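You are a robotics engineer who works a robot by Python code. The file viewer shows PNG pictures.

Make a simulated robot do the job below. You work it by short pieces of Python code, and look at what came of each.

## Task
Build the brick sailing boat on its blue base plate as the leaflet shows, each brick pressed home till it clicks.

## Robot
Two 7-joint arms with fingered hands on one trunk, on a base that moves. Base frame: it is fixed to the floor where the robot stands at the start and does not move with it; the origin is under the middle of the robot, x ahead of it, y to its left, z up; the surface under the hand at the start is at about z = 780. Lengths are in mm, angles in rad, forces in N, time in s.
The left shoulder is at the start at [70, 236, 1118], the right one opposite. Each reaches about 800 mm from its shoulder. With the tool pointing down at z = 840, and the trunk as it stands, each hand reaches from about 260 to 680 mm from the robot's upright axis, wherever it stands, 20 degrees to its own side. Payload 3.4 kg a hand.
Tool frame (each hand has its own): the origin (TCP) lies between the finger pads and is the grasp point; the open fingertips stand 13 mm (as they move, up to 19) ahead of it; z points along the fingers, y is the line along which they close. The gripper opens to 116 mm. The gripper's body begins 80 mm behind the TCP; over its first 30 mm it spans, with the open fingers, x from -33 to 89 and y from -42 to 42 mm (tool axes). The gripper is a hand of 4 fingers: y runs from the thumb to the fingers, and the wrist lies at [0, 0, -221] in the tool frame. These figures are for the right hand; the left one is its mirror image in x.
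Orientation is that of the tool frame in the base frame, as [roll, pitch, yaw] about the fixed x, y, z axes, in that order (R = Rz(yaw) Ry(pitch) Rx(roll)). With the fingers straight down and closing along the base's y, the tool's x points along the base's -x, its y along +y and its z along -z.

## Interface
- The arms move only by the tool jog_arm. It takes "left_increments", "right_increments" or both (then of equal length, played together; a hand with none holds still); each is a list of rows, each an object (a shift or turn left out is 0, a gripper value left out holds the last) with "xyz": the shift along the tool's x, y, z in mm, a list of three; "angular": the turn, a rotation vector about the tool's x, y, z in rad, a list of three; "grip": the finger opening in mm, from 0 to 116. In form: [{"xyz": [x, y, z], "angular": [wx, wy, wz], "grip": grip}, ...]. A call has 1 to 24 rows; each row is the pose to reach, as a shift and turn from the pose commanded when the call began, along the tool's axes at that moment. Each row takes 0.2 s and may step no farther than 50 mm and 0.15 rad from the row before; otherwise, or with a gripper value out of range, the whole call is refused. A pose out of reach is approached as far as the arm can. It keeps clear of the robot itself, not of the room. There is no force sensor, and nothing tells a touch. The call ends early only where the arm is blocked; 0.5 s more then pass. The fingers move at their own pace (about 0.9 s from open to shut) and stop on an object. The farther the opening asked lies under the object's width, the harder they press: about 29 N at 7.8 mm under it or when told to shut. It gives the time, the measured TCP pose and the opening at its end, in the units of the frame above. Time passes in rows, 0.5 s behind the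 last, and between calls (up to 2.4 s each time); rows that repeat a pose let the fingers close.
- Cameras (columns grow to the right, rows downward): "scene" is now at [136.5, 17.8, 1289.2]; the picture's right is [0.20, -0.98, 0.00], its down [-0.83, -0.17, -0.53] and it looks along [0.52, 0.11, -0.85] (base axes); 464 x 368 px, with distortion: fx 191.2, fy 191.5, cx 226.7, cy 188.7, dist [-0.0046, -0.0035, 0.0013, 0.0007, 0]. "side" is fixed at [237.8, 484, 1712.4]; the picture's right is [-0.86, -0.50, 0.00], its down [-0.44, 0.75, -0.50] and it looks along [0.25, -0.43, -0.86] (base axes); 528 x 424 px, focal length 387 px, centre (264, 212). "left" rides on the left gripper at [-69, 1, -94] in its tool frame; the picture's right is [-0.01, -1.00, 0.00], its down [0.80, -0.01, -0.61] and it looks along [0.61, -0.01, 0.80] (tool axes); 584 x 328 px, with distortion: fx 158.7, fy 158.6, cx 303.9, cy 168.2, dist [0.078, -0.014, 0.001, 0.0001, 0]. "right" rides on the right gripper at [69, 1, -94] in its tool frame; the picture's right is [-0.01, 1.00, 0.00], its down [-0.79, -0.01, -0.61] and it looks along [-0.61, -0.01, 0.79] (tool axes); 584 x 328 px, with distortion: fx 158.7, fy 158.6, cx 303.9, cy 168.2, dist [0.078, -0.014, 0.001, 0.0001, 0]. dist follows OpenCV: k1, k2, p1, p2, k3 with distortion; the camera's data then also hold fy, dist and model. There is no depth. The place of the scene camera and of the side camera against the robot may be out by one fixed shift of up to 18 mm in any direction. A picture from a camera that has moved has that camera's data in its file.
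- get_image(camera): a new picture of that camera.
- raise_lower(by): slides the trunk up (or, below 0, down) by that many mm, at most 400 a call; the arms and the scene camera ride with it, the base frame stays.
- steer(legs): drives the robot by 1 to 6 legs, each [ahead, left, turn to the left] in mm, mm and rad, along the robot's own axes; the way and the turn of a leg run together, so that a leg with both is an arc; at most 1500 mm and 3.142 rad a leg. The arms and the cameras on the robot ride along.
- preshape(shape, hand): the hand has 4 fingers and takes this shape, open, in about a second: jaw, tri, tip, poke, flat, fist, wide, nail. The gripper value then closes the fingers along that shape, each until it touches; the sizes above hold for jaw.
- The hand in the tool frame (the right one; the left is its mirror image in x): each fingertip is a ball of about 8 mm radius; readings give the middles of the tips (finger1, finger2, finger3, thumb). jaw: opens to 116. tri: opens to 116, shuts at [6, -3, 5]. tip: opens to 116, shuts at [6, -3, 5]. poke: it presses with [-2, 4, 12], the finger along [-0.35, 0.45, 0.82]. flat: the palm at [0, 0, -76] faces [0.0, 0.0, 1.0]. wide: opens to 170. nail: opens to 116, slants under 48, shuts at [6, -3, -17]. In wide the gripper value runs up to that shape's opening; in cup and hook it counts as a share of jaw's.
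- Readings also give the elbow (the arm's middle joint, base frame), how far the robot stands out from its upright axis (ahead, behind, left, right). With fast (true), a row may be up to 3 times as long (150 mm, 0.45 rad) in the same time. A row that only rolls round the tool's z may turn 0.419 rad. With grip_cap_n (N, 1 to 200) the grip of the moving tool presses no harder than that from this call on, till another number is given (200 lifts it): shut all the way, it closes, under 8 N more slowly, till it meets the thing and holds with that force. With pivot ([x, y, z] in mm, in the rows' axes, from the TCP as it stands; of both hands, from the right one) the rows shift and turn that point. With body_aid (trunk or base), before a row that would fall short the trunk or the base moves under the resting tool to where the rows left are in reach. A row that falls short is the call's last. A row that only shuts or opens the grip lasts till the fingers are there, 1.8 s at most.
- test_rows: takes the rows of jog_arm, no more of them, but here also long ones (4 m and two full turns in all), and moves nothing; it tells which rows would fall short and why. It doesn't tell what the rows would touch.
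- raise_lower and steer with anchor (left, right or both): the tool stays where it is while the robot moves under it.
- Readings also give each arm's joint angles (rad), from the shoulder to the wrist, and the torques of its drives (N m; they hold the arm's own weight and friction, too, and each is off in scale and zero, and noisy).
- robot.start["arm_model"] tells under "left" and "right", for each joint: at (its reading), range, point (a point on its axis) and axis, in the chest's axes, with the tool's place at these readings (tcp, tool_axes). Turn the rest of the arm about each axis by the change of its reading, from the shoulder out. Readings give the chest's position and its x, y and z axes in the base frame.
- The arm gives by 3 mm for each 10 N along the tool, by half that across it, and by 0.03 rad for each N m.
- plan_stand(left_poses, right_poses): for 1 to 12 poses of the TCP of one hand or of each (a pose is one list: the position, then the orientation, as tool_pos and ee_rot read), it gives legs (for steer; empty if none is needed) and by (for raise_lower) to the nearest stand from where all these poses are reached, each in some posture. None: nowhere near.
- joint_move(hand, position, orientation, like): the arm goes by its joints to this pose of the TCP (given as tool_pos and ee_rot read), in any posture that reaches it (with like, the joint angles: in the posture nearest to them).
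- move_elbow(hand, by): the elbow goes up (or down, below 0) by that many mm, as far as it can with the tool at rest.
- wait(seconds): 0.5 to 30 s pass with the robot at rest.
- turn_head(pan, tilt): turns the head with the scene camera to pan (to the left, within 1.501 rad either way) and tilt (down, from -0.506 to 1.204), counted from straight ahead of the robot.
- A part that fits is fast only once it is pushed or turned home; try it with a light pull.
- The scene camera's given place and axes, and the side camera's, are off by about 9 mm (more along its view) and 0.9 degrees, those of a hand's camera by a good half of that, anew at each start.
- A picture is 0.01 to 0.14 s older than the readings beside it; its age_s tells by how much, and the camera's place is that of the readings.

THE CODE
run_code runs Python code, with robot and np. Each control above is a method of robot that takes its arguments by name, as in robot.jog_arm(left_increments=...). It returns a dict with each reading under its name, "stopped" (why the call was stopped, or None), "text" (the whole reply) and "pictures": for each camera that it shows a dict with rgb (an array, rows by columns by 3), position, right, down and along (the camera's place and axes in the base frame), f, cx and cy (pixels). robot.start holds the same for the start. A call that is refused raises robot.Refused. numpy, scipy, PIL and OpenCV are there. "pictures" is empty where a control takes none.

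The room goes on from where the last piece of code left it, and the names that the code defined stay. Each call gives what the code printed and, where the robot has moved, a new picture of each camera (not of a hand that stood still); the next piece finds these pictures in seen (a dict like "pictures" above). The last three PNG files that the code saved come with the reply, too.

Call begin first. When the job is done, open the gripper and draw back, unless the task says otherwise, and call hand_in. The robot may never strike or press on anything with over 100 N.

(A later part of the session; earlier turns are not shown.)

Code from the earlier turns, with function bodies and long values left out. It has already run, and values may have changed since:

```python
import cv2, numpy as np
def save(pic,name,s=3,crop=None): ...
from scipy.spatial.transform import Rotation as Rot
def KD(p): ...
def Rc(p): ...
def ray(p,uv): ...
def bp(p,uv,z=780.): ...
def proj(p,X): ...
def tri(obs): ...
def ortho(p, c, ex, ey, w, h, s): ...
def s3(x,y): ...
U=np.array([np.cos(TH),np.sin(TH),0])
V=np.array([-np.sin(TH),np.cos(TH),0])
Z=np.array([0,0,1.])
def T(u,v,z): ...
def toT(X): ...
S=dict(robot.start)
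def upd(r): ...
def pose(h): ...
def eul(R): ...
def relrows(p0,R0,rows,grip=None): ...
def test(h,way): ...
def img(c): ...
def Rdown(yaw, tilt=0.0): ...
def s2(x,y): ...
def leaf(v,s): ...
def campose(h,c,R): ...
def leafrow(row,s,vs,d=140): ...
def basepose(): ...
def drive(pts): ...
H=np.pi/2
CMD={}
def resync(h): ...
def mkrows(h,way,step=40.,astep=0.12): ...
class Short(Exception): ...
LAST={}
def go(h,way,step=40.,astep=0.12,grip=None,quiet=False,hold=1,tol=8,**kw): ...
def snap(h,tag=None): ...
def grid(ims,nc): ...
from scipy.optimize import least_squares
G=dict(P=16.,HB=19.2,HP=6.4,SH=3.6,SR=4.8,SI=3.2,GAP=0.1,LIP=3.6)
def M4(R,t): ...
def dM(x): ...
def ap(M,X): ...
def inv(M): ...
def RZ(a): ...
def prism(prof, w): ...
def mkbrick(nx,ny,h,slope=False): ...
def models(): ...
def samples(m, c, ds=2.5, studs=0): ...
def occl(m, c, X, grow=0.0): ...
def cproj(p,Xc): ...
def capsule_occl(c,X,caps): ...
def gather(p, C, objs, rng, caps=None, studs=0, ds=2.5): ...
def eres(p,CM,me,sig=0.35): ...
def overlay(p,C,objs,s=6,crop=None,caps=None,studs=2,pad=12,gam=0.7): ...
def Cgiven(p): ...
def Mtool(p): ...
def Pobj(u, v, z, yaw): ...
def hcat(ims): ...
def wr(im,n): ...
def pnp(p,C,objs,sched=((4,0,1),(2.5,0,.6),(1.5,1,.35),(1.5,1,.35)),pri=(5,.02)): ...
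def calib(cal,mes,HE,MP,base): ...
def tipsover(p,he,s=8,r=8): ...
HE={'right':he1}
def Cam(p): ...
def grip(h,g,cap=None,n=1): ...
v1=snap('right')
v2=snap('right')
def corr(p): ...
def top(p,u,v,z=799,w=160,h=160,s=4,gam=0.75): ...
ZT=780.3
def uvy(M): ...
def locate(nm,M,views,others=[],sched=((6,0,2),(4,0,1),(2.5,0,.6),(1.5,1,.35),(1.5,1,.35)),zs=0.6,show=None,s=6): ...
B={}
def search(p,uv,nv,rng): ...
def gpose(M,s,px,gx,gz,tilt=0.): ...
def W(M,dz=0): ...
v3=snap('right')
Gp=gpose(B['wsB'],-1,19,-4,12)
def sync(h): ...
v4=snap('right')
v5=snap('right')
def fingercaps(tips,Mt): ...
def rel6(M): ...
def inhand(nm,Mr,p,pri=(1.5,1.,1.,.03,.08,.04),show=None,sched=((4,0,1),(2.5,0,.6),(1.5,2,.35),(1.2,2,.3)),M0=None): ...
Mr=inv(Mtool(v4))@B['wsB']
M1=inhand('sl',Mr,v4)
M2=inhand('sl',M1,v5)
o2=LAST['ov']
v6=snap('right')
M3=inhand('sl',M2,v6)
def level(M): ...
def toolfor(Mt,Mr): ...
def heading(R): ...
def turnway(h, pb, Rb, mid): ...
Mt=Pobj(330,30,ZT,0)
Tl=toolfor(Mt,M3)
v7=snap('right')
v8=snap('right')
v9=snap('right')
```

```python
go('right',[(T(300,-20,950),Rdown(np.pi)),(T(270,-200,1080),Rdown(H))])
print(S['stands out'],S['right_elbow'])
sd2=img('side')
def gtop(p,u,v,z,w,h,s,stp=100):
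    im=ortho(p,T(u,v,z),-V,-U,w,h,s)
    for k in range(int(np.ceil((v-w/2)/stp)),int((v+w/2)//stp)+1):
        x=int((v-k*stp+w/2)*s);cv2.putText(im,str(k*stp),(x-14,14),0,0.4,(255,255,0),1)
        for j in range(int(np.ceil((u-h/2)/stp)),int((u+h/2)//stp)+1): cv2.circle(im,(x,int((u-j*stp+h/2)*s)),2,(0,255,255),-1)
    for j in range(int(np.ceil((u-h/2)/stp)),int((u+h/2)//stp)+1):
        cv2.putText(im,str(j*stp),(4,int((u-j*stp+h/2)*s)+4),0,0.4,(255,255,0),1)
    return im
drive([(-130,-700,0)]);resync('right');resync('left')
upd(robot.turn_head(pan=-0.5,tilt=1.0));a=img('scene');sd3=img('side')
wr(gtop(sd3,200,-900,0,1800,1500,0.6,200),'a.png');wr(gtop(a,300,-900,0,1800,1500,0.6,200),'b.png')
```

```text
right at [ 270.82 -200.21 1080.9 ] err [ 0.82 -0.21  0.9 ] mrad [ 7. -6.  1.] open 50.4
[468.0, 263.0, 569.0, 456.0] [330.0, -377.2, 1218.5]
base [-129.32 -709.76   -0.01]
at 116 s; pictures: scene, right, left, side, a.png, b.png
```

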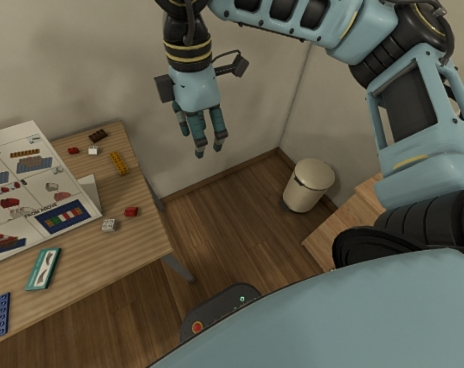

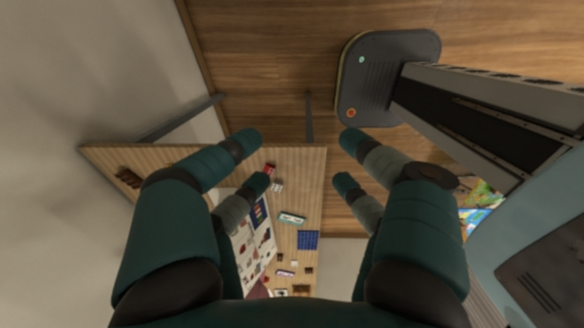

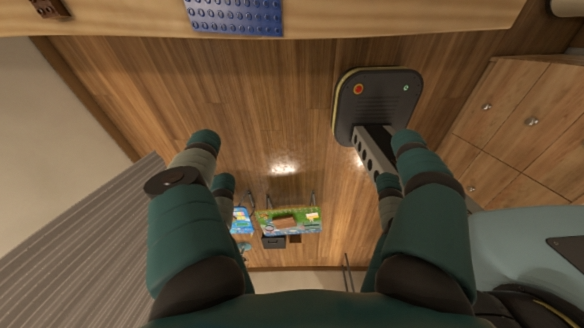

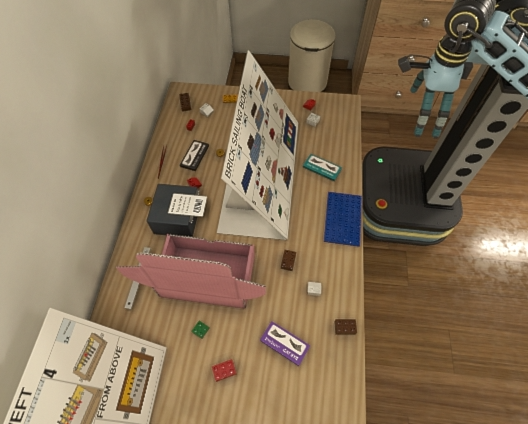

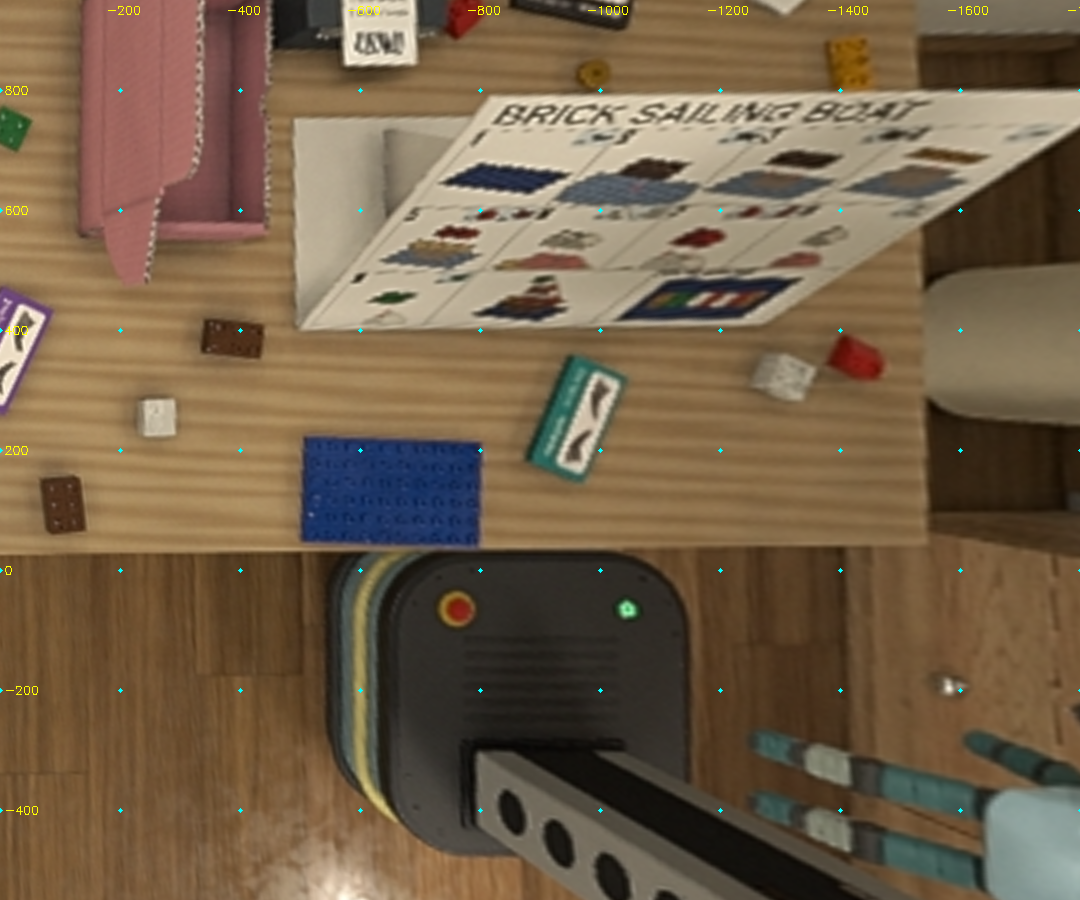

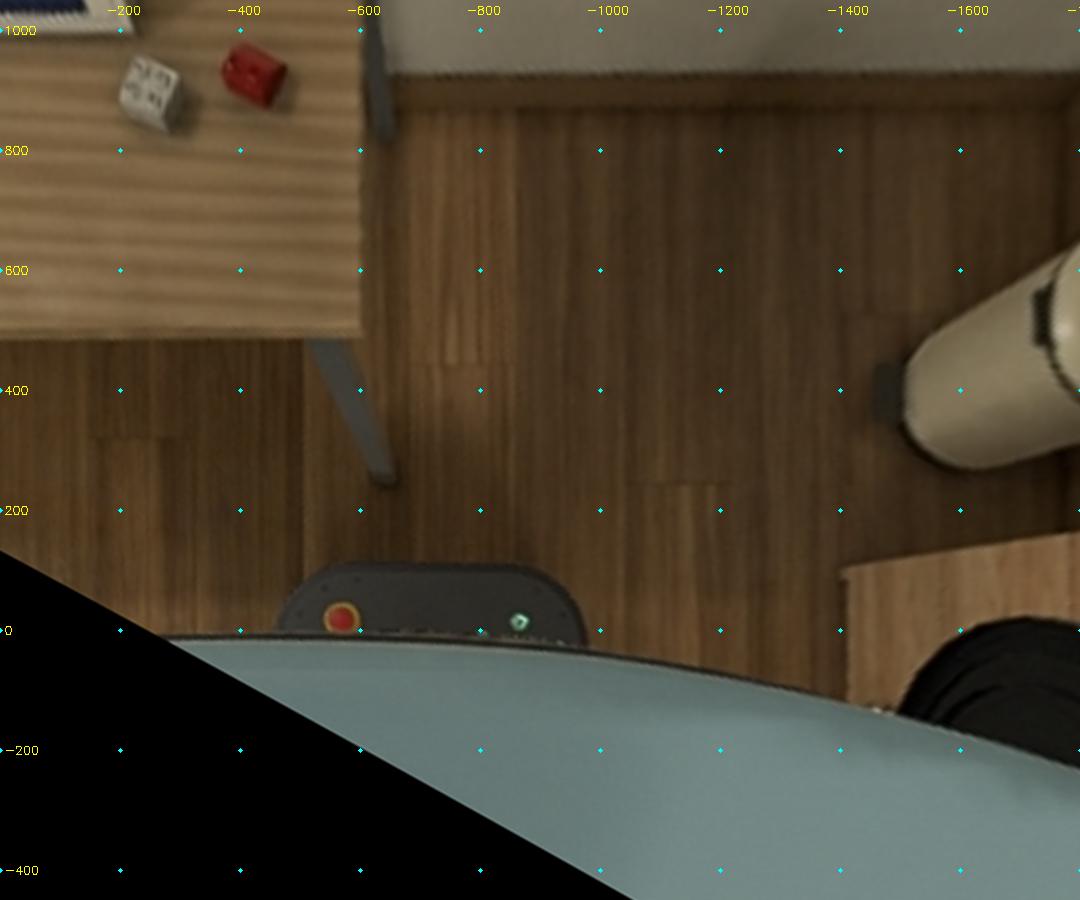

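```python
drive([(-130,-860,0.87),(-100,-990,None),(250,-990,None)]);resync('right');resync('left')
upd(robot.turn_head(pan=0.,tilt=0.85));a=img('scene')
def elb(h='right'): return toT(np.array(S[h+'_elbow']))
print(toT(pose('right')[0]),elb(),toT(pose('left')[0]),S['right_joint angles'])
save(a,'a.png',3);wr(gtop(a,600,-450,790,600,600,2,50),'b.png')
```

```text
base [-129.01 -859.28    0.87]
base [ -95.5  -994.31    0.87]
base [ 248.14 -993.44    0.87]
[ 600.95 -760.29 1078.8 ] [  735.84 -1023.53  1218.8 ] [ 101.98 -526.04 1089.  ] [1.813, 0.707, -1.389, 1.927, -1.272, 1.81, 1.274]
at 127 s; pictures: scene, right, left, side, a.png, b.png
```

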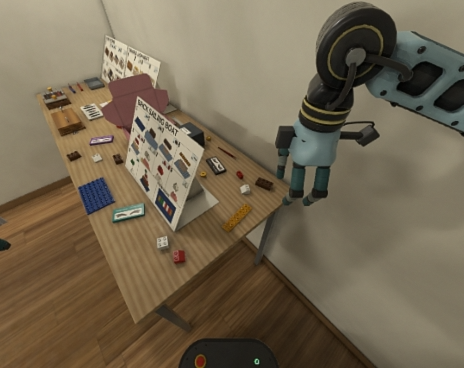

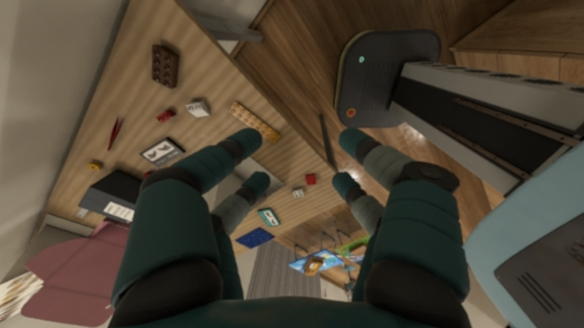

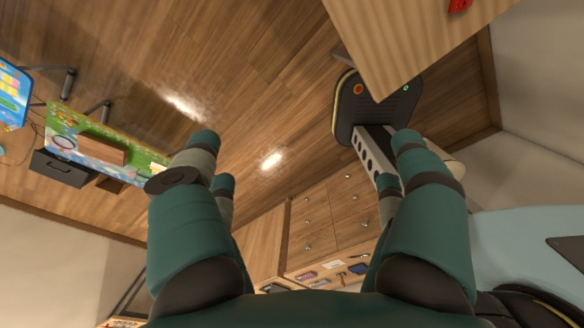

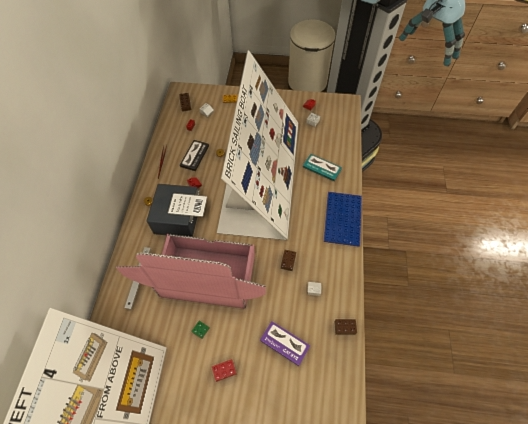

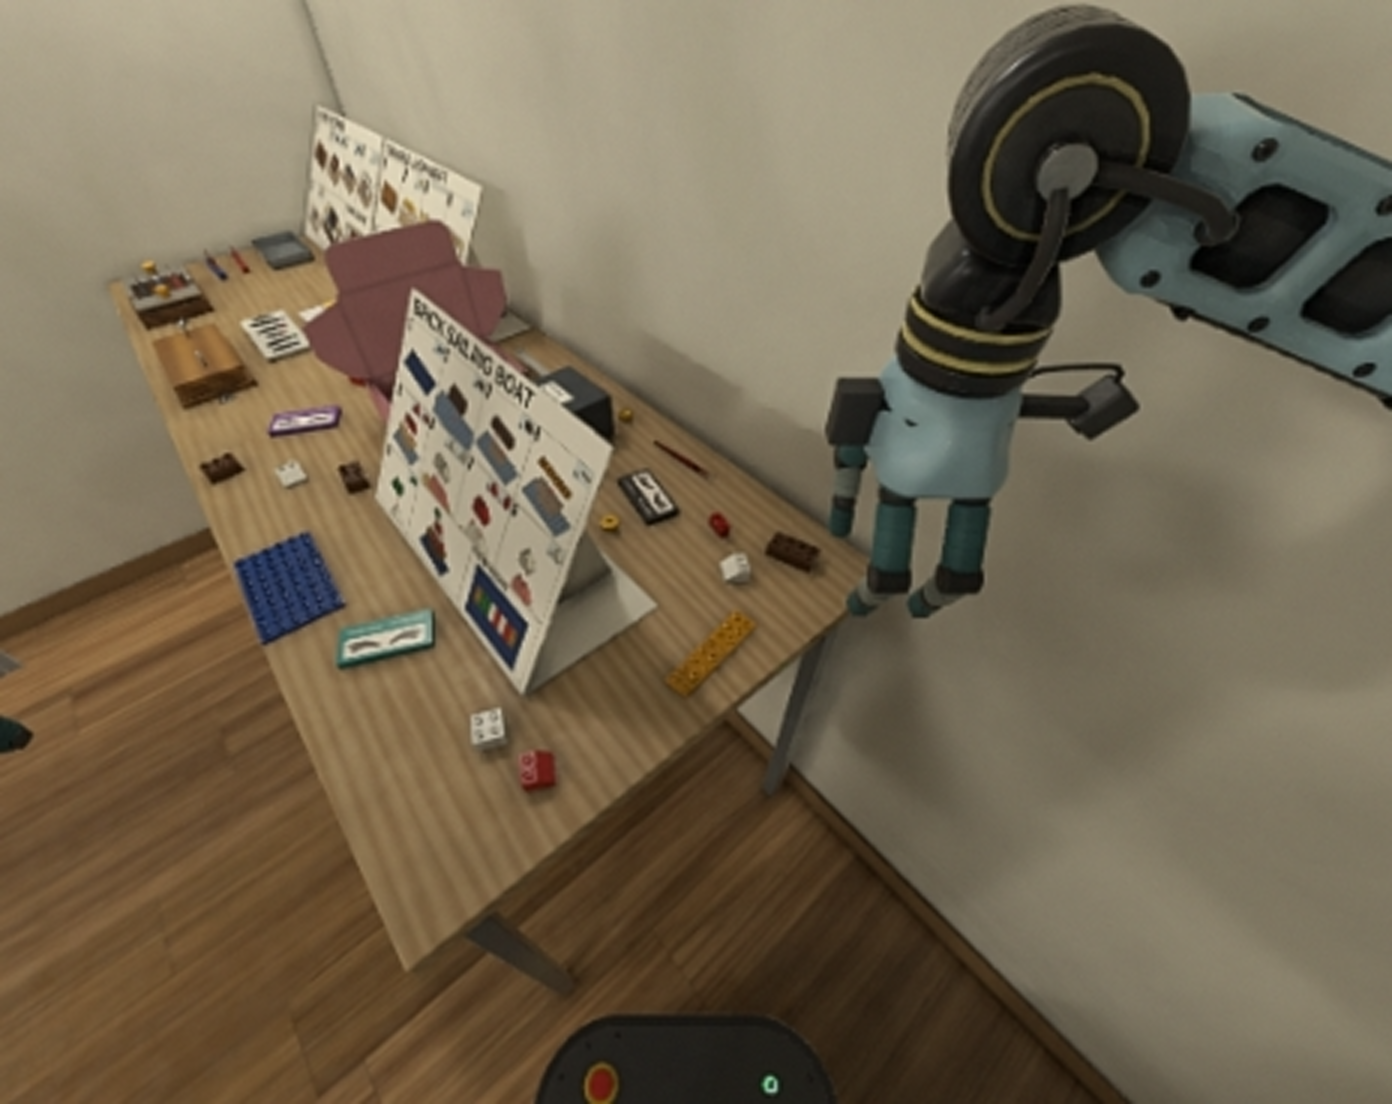

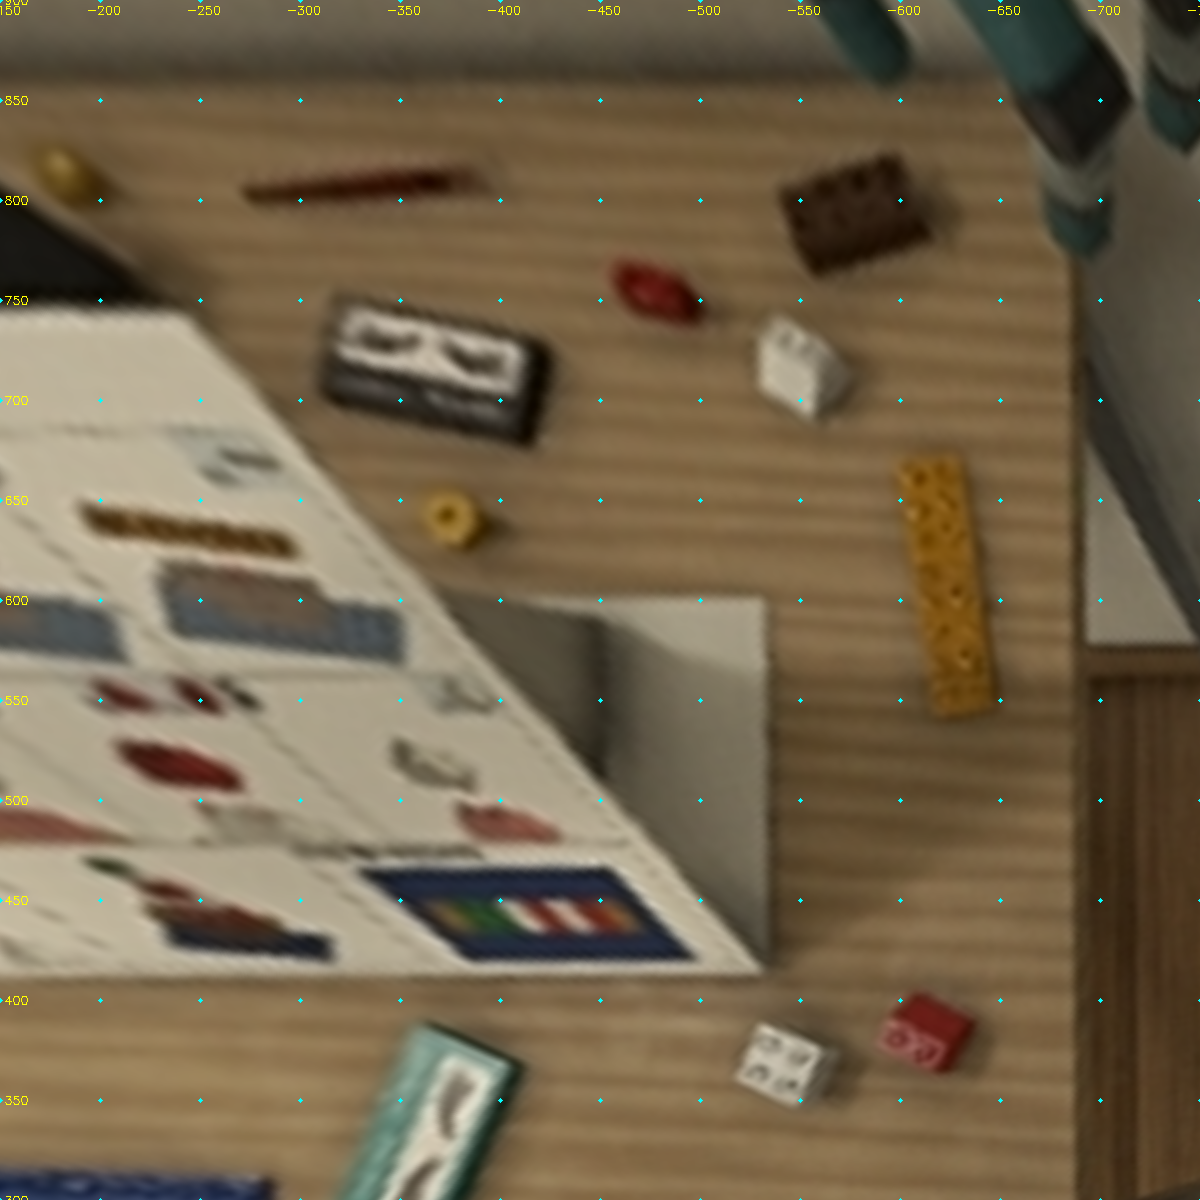

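```python
drive([(248,-993,1.22),(250,-955,None)]);resync('right');resync('left')
def st(h='right'): print('tcp',toT(pose(h)[0]),'elbow',elb(h),'q',S[h+'_joint angles'],'chest z',S['chest position'][2])
st()
go('right',[(T(560,-680,1060),Rdown(2.6))]);st()
go('right',[(T(600,-660,900),Rdown(np.pi-0.3))]);st()
w1=snap('right')
wr(top(w1,620,-600,787,200,260),'a.png')
```

```text
base [ 252.62 -989.59    1.22]
base [ 248.04 -955.86    1.22]
tcp [ 497.56 -619.24 1079.6 ] elbow [ 716.29 -819.64 1218.7 ] q [1.813, 0.707, -1.388, 1.927, -1.272, 1.81, 1.274] chest z 1159.2
right at [ 559.4  -680.57 1060.2 ] err [-0.6  -0.57  0.2 ] mrad [-1. -1.  4.] open 50.4
tcp [ 559.4  -680.57 1060.2 ] elbow [ 756.4 -900.7 1197.6] q [1.782, 1.038, -1.372, 2.166, -1.262, 1.82, 1.367] chest z 1159.2
right at [ 599.46 -660.21  899.6 ] err [-0.54 -0.21 -0.4 ] mrad [-1.  0.  2.] open 50.5
tcp [ 599.46 -660.21  899.6 ] elbow [ 761.81 -917.27 1145.8 ] q [1.475, 1.126, -1.597, 2.135, -1.669, 1.497, 0.96] chest z 1159.9
at 134 s; pictures: scene, right, left, side, a.png
```

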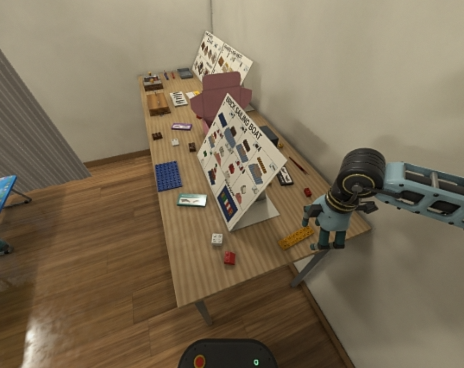

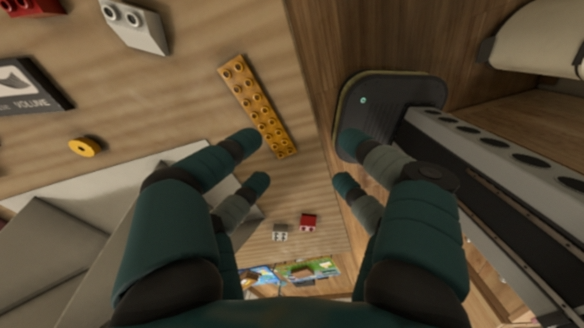

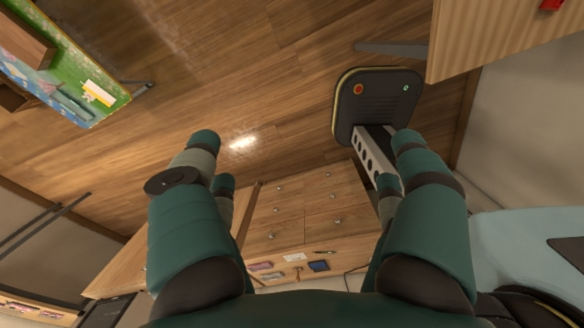

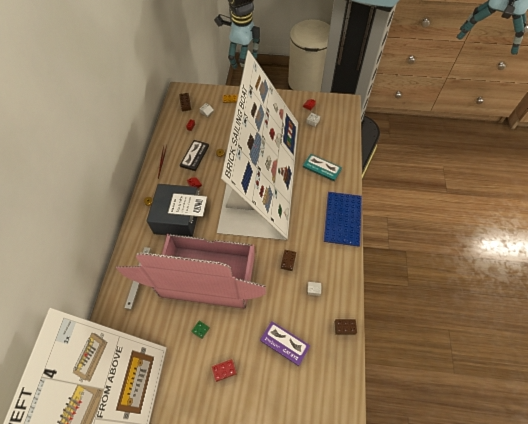

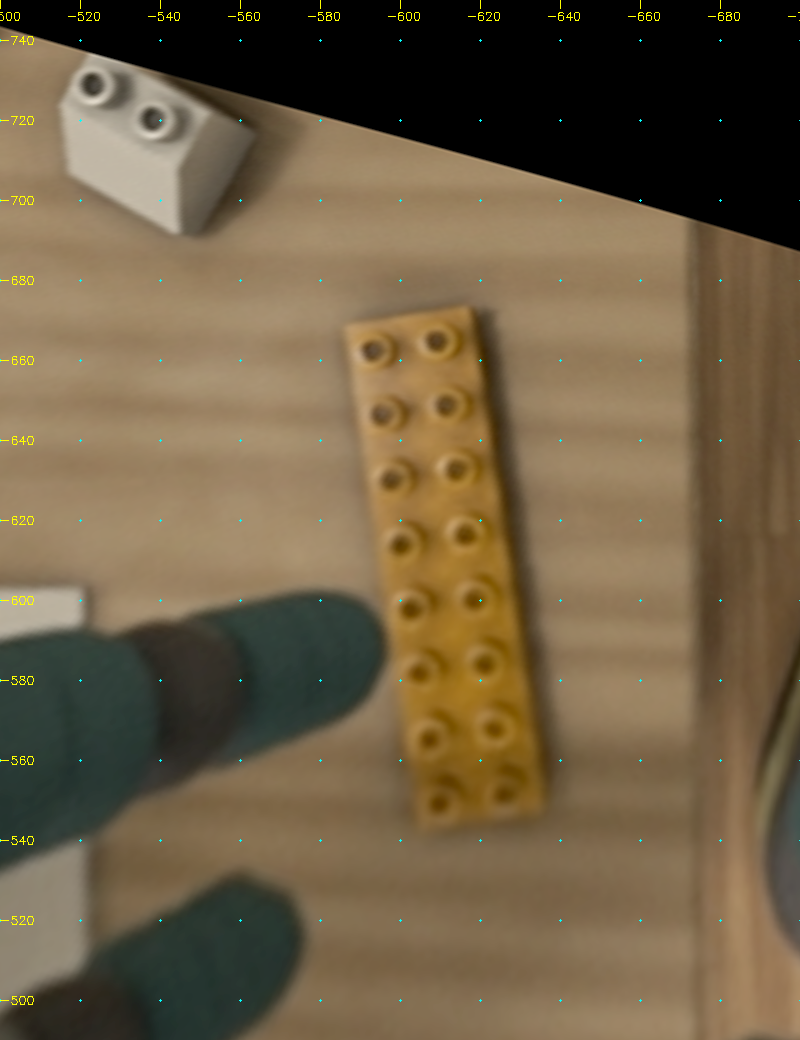

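```python
B['or']=locate('p8',Pobj(607.5,-611,ZT,np.radians(98)),[w1],zs=1.5)
Gp=gpose(B['or'],1,0,0,8.3)
print(np.degrees(heading(Gp[:3,:3])))
go('right',[W(Gp,45)]);st();w2=snap('right')
B['or']=locate('p8',B['or'],[w1,w2],zs=1.5,show='a.png')
Gp=gpose(B['or'],1,0,0,8.3)
sync('right');go('right',[W(Gp,12)],step=15);sync('right');go('right',[W(Gp,0)],step=5);st()
w3=snap('right');Mr=inhand('p8',inv(Mtool(w3))@B['or'],w3,show='b.png');print(S['right_fingertips'])
```

```text
p8 [ 607.78 -610.38  779.22   98.4 ] med res [0.22] dv [-0.   -0.    0.17]
-171.59777307972413
right at [ 607.88 -610.61  837.2 ] err [ 0.1  -0.23 -0.32] mrad [-1.  2.  4.] open 50.5
tcp [ 607.88 -610.61  837.2 ] elbow [ 746.97 -875.23 1124.2 ] q [1.377, 0.948, -1.653, 1.862, -1.749, 1.375, 0.435] chest z 1159.9
p8 [ 608.77 -610.87  779.24   98.48] med res [0.21, 0.14] dv [ 1.03 -0.02  0.05 -1.03  0.02 -0.06]
right at [ 607.19 -609.45  805.3 ] err [-1.59  1.42  0.76] mrad [-1.  2.  3.] open 50.5
right at [ 609.22 -611.3   793.  ] err [ 0.45 -0.43  0.46] mrad [ 7. -2. -6.] open 50.4
tcp [ 609.22 -611.3   793.  ] elbow [ 744.52 -872.32 1112.9 ] q [1.325, 0.92, -1.721, 1.801, -1.806, 1.269, 0.436] chest z 1160.1
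inhand [-0.77 -0.34 13.98] change [-0.35 -0.06 -0.22] [0.01 0.5  0.12] res 0.16
[[19.1, 32.7, 3.5], [-19.3, 33.2, 3.8], [-18.7, -32.8, 3.9], [18.9, -33.2, 4.5]]
at 138 s; pictures: scene, right, side, a.png, b.png
```

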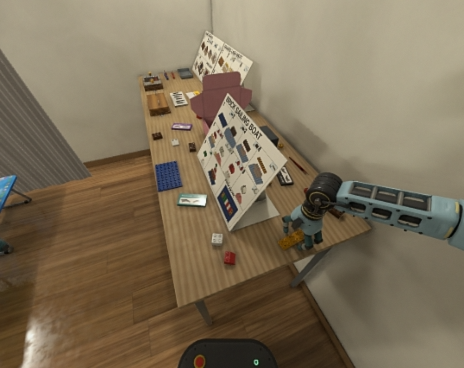

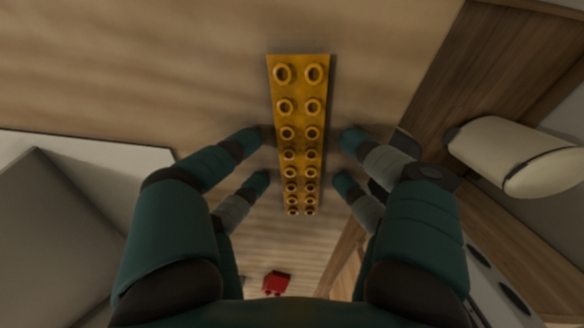

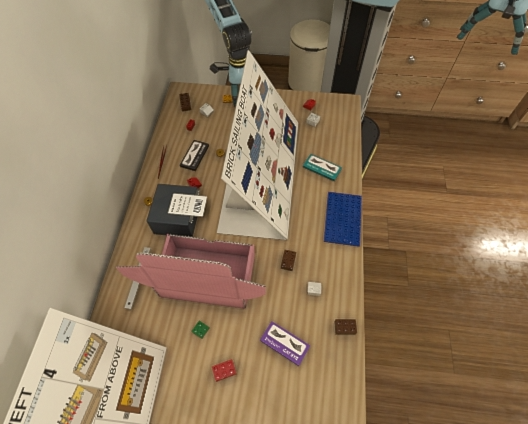

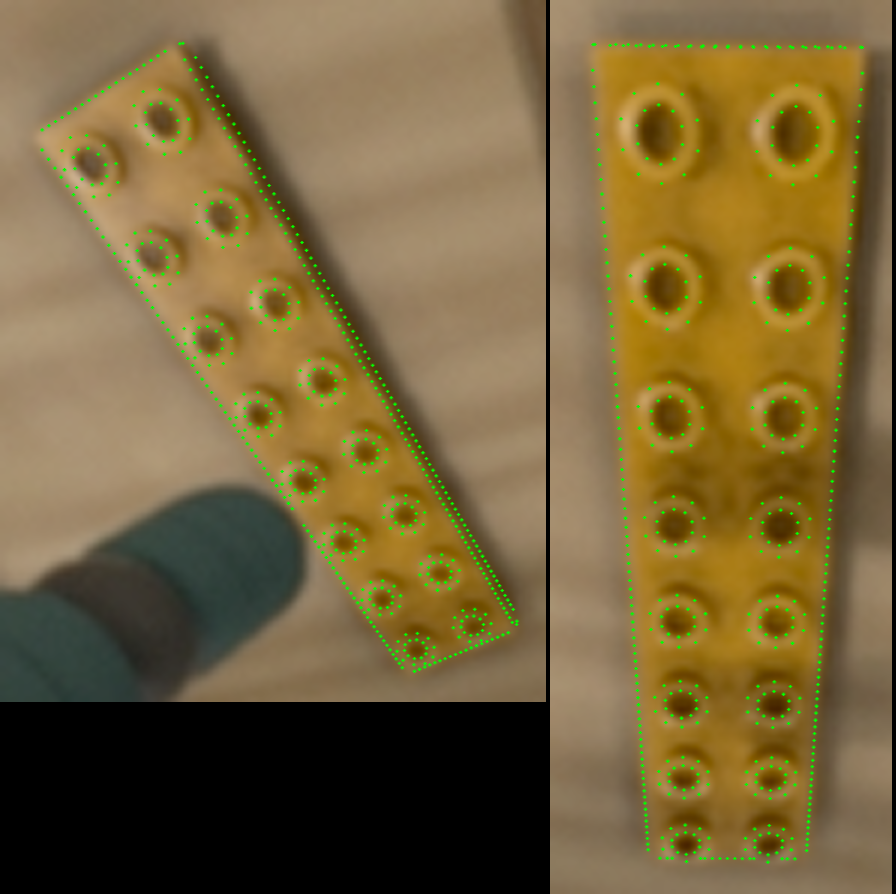

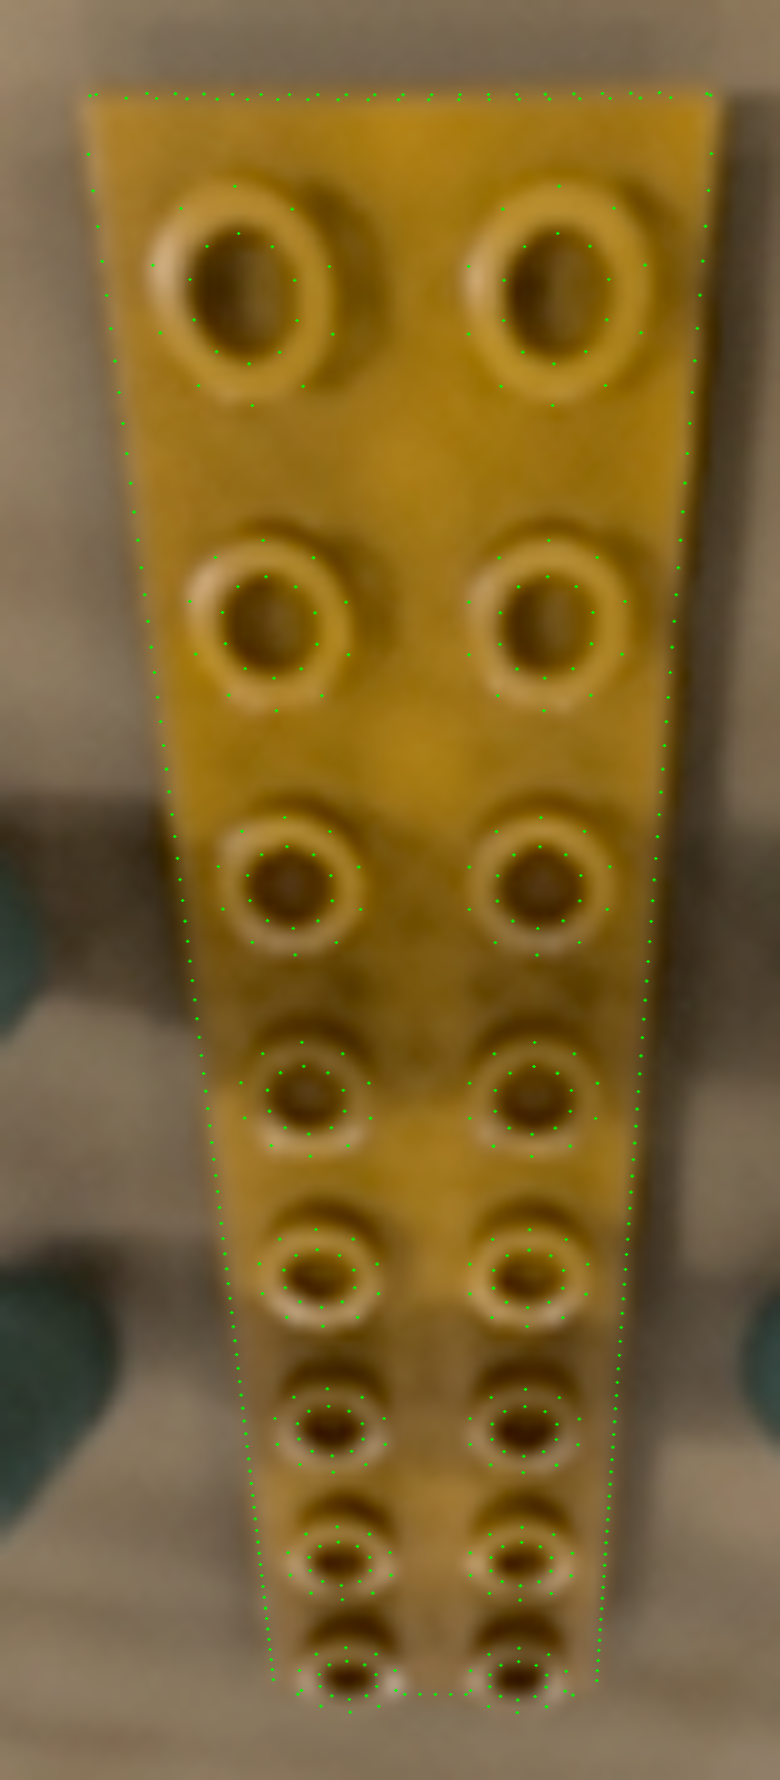

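```python
grip('right',20,cap=10);upd(robot.wait(seconds=0.5));print(S['right_fingertips'])
w4=snap('right');Mr=inhand('p8',Mr,w4)
go('right',[(CMD['right'][0]+20*Z,None)],step=5)
w5=snap('right');Mr=inhand('p8',Mr,w5);print(S['right_fingertips'])
def zoom(p,box=(210,40,390,230),s=4.5,gam=0.8):
    x0,y0,x1,y1=box;return cv2.resize((255*(p['rgb'][y0:y1,x0:x1]/255.)**gam).astype(np.uint8),None,fx=s,fy=s,interpolation=cv2.INTER_CUBIC)
wr(hcat([zoom(w4),zoom(w5)]),'a.png')
```

```text
grip 27.0 [[19.3, 21.3, 4.8], [-18.7, 20.5, 4.4], [-19.4, -19.7, 3.6], [19.2, -18.8, 4.2]]
[[19.3, 21.3, 4.8], [-18.7, 20.5, 4.4], [-19.4, -19.7, 3.6], [19.2, -18.8, 4.2]]
inhand [-1.14  0.89 14.69] change [-0.37 -1.22 -0.72] [ 0.05  0.19 -0.9 ] res 0.14
right at [ 611.41 -611.26  812.8 ] err [ 2.64 -0.39  0.26] mrad [ 7. -2. -6.] open 19.0
inhand [-1.21  2.57 16.3 ] change [-0.04 -1.67 -1.63] [0.13 2.38 1.1 ] res 0.25
[[19.3, 17.7, 4.7], [-18.6, 18.1, 4.8], [-18.7, -16.9, 5.5], [18.8, -18.0, 5.3]]
at 141 s; pictures: scene, right, side, a.png
```

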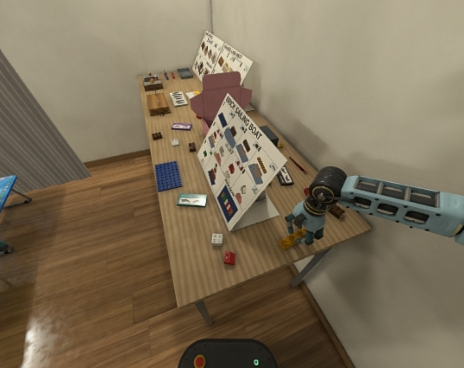

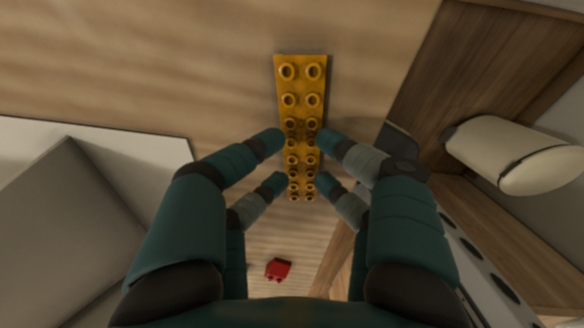

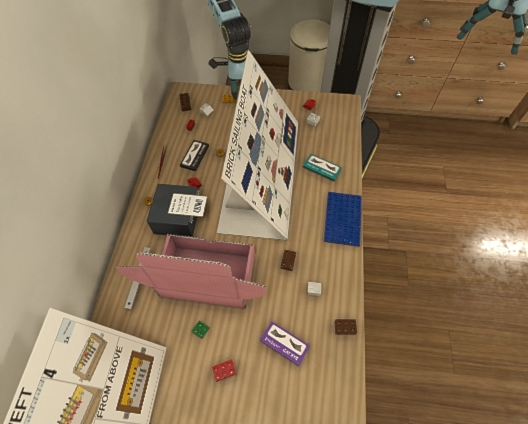

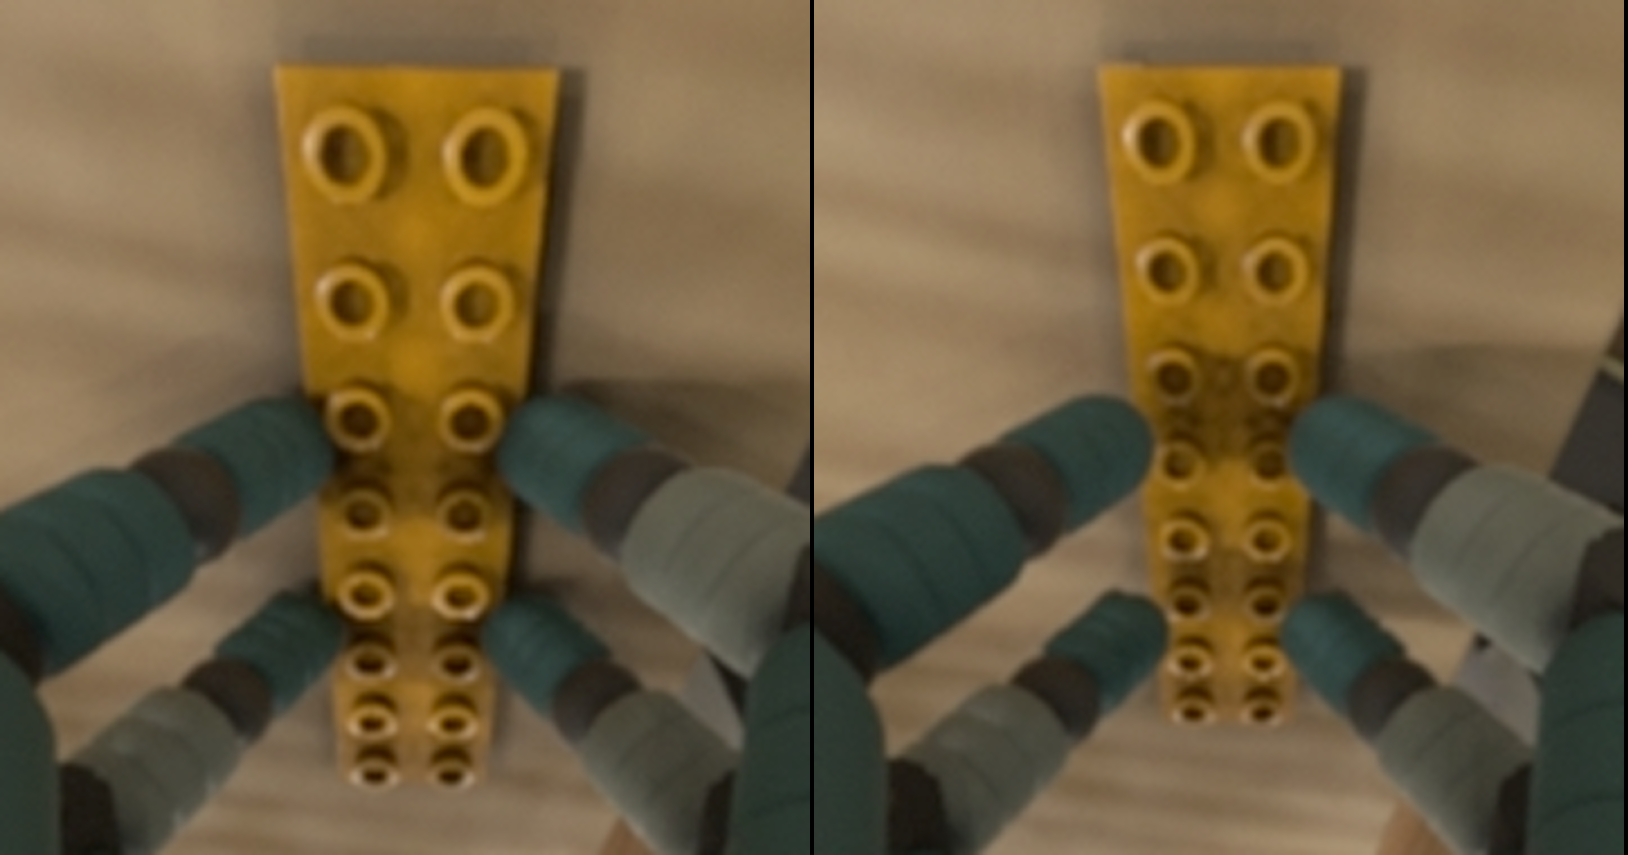

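```python
go('right',[(CMD['right'][0]+25*Z,None)],step=15)
upd(robot.preshape(shape='nail',hand='right'));grip('right',43);upd(robot.wait(seconds=0.5));print(S['right_fingertips'])
w6=snap('right');B['or']=locate('p8',B['or'],[w6],zs=1.)
def gpose(M,s,px,gx,gz,tilt=0.,tz=5.):
    Rl_=np.diag([s,-s,-1.])@Rot.from_euler('y',tilt).as_matrix()
    return M@M4(Rl_,np.array([gx,0,gz])-Rl_@np.array([px,0,tz]))
Gp=gpose(B['or'],1,0,0,8.,tz=-18)
sync('right');go('right',[W(Gp,12)],step=15);sync('right')
for dz in (6,3,1):
    go('right',[W(Gp,dz)],step=5);print(S['right_fingertips'],S['right_joint torques'])
w7=snap('right');wr(hcat([zoom(w6),zoom(w7)]),'a.png')
```

```text
right at [ 609.62 -612.66  836.6 ] err [ 0.84 -1.8  -0.94] mrad [ 7. -2. -6.] open 19.0
grip 43.1 [[19.2, 27.4, -15.9], [-18.6, 27.2, -15.0], [-19.6, -27.3, -15.4], [18.7, -27.8, -14.9]]
[[19.2, 27.4, -15.9], [-18.6, 27.2, -15.0], [-19.6, -27.3, -15.4], [18.7, -27.8, -14.9]]
p8 [ 609.7  -612.02  779.1    98.43] med res [0.13] dv [ 0.   -0.    0.05]
right at [ 610.6  -611.13  780.9 ] err [ 0.9   0.89 -0.2 ] mrad [-6. -2.  4.] open 43.4
right at [ 609.3  -611.88  775.3 ] err [-0.4   0.14  0.2 ] mrad [-4. -2. -3.] open 43.4
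[[19.2, 27.4, -15.9], [-18.6, 27.2, -15.0], [-19.6, -27.3, -15.4], [18.7, -27.8, -14.9]] [13.56, 0.96, 3.37, 1.7, -0.16, -0.09, -0.14]
right at [ 609.96 -611.61  774.1 ] err [0.26 0.4  2.  ] mrad [-2. -1. -3.] open 42.9
[[19.2, 27.4, -15.9], [-18.6, 27.2, -15.0], [-19.6, -27.3, -15.4], [18.7, -27.8, -14.9]] [12.38, 0.25, 2.63, 0.32, -0.17, -0.05, -0.24]
right at [ 609.9  -611.48  773.8 ] err [0.21 0.54 3.7 ] mrad [-2. -1. -3.] open 42.2
[[19.2, 27.4, -15.9], [-18.6, 27.2, -15.0], [-19.6, -27.3, -15.4], [18.7, -27.8, -14.9]] [9.72, -0.24, 1.8, 1.33, 0.34, -0.38, -0.17]
at 149 s; pictures: scene, right, side, a.png
```

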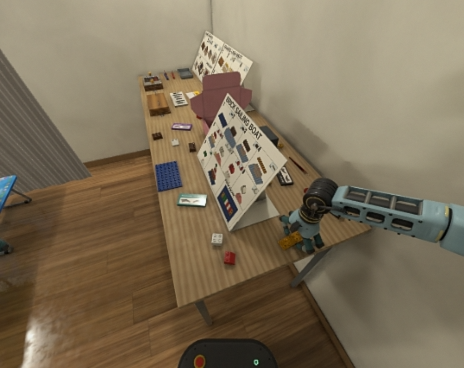

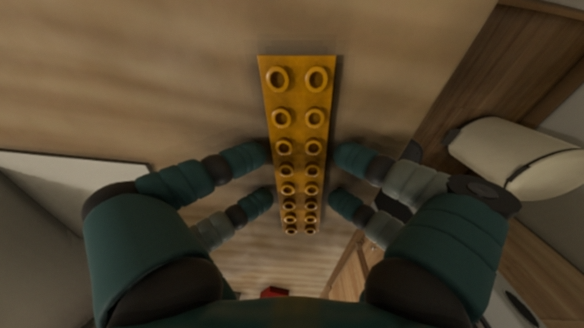

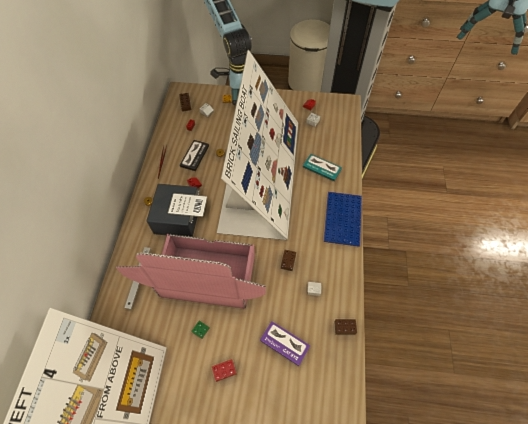

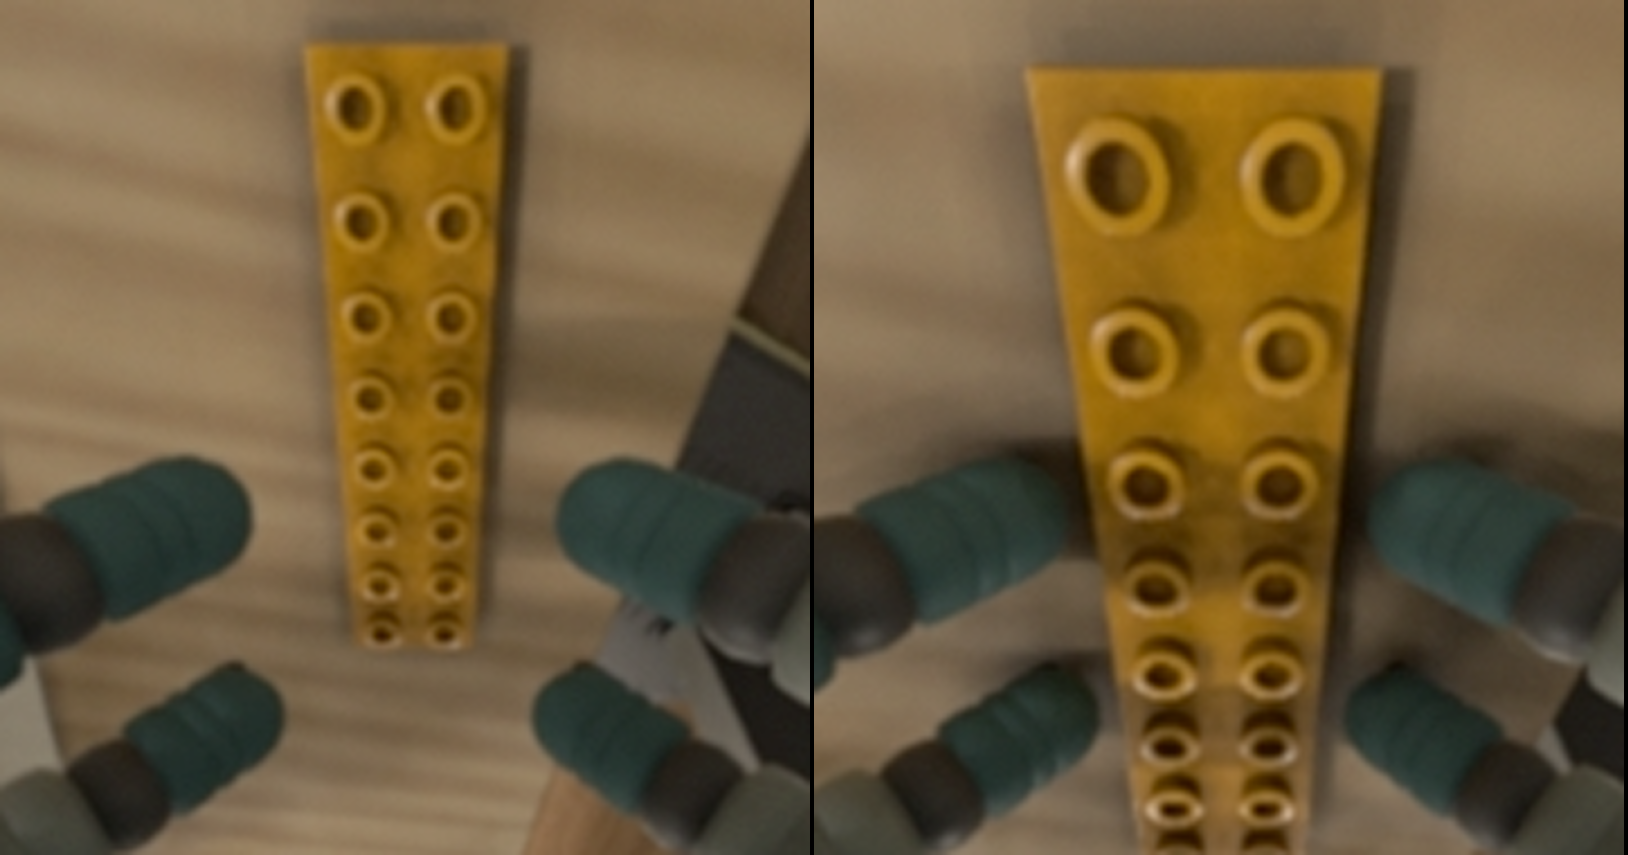

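```python
grip('right',0,cap=5);upd(robot.wait(seconds=0.5));print(S['right_fingertips'],toT(pose('right')[0]))
w8=snap('right');Mr=inhand('p8',inv(Mtool(w8))@B['or'],w8)
go('right',[(CMD['right'][0]+24*Z,None)],step=6)
w9=snap('right');Mr=inhand('p8',Mr,w9);print(S['right_fingertips'])
wr(hcat([zoom(w8,(210,40,390,250)),zoom(w9,(210,40,390,250))]),'a.png')
```

```text
grip 25.5 [[18.9, 21.3, -17.4], [-19.3, 22.3, -17.1], [-19.4, -21.2, -17.3], [19.1, -20.9, -16.3]]
[[19.1, 19.3, -18.1], [-19.1, 20.1, -20.1], [-19.1, -20.1, -18.7], [18.8, -20.5, -18.0]] [ 609.33 -611.56  772.1 ]
inhand [-0.08  0.09 -7.48] change [-0.41  0.42  0.48] [-0.05  0.56 -0.63] res 0.16
right at [ 610.39 -612.12  795.  ] err [ 0.69 -0.11  0.9 ] mrad [ 1. -4. -7.] open 0.0
inhand [ 0.61  0.12 -8.01] change [ 0.68 -0.03  0.54] [-0.15  1.24  0.31] res 0.21
[[19.3, 8.7, -16.7], [-18.7, 8.2, -16.7], [-18.5, -6.7, -17.5], [19.3, -5.2, -17.2]]
at 152 s; pictures: scene, right, side, a.png
```

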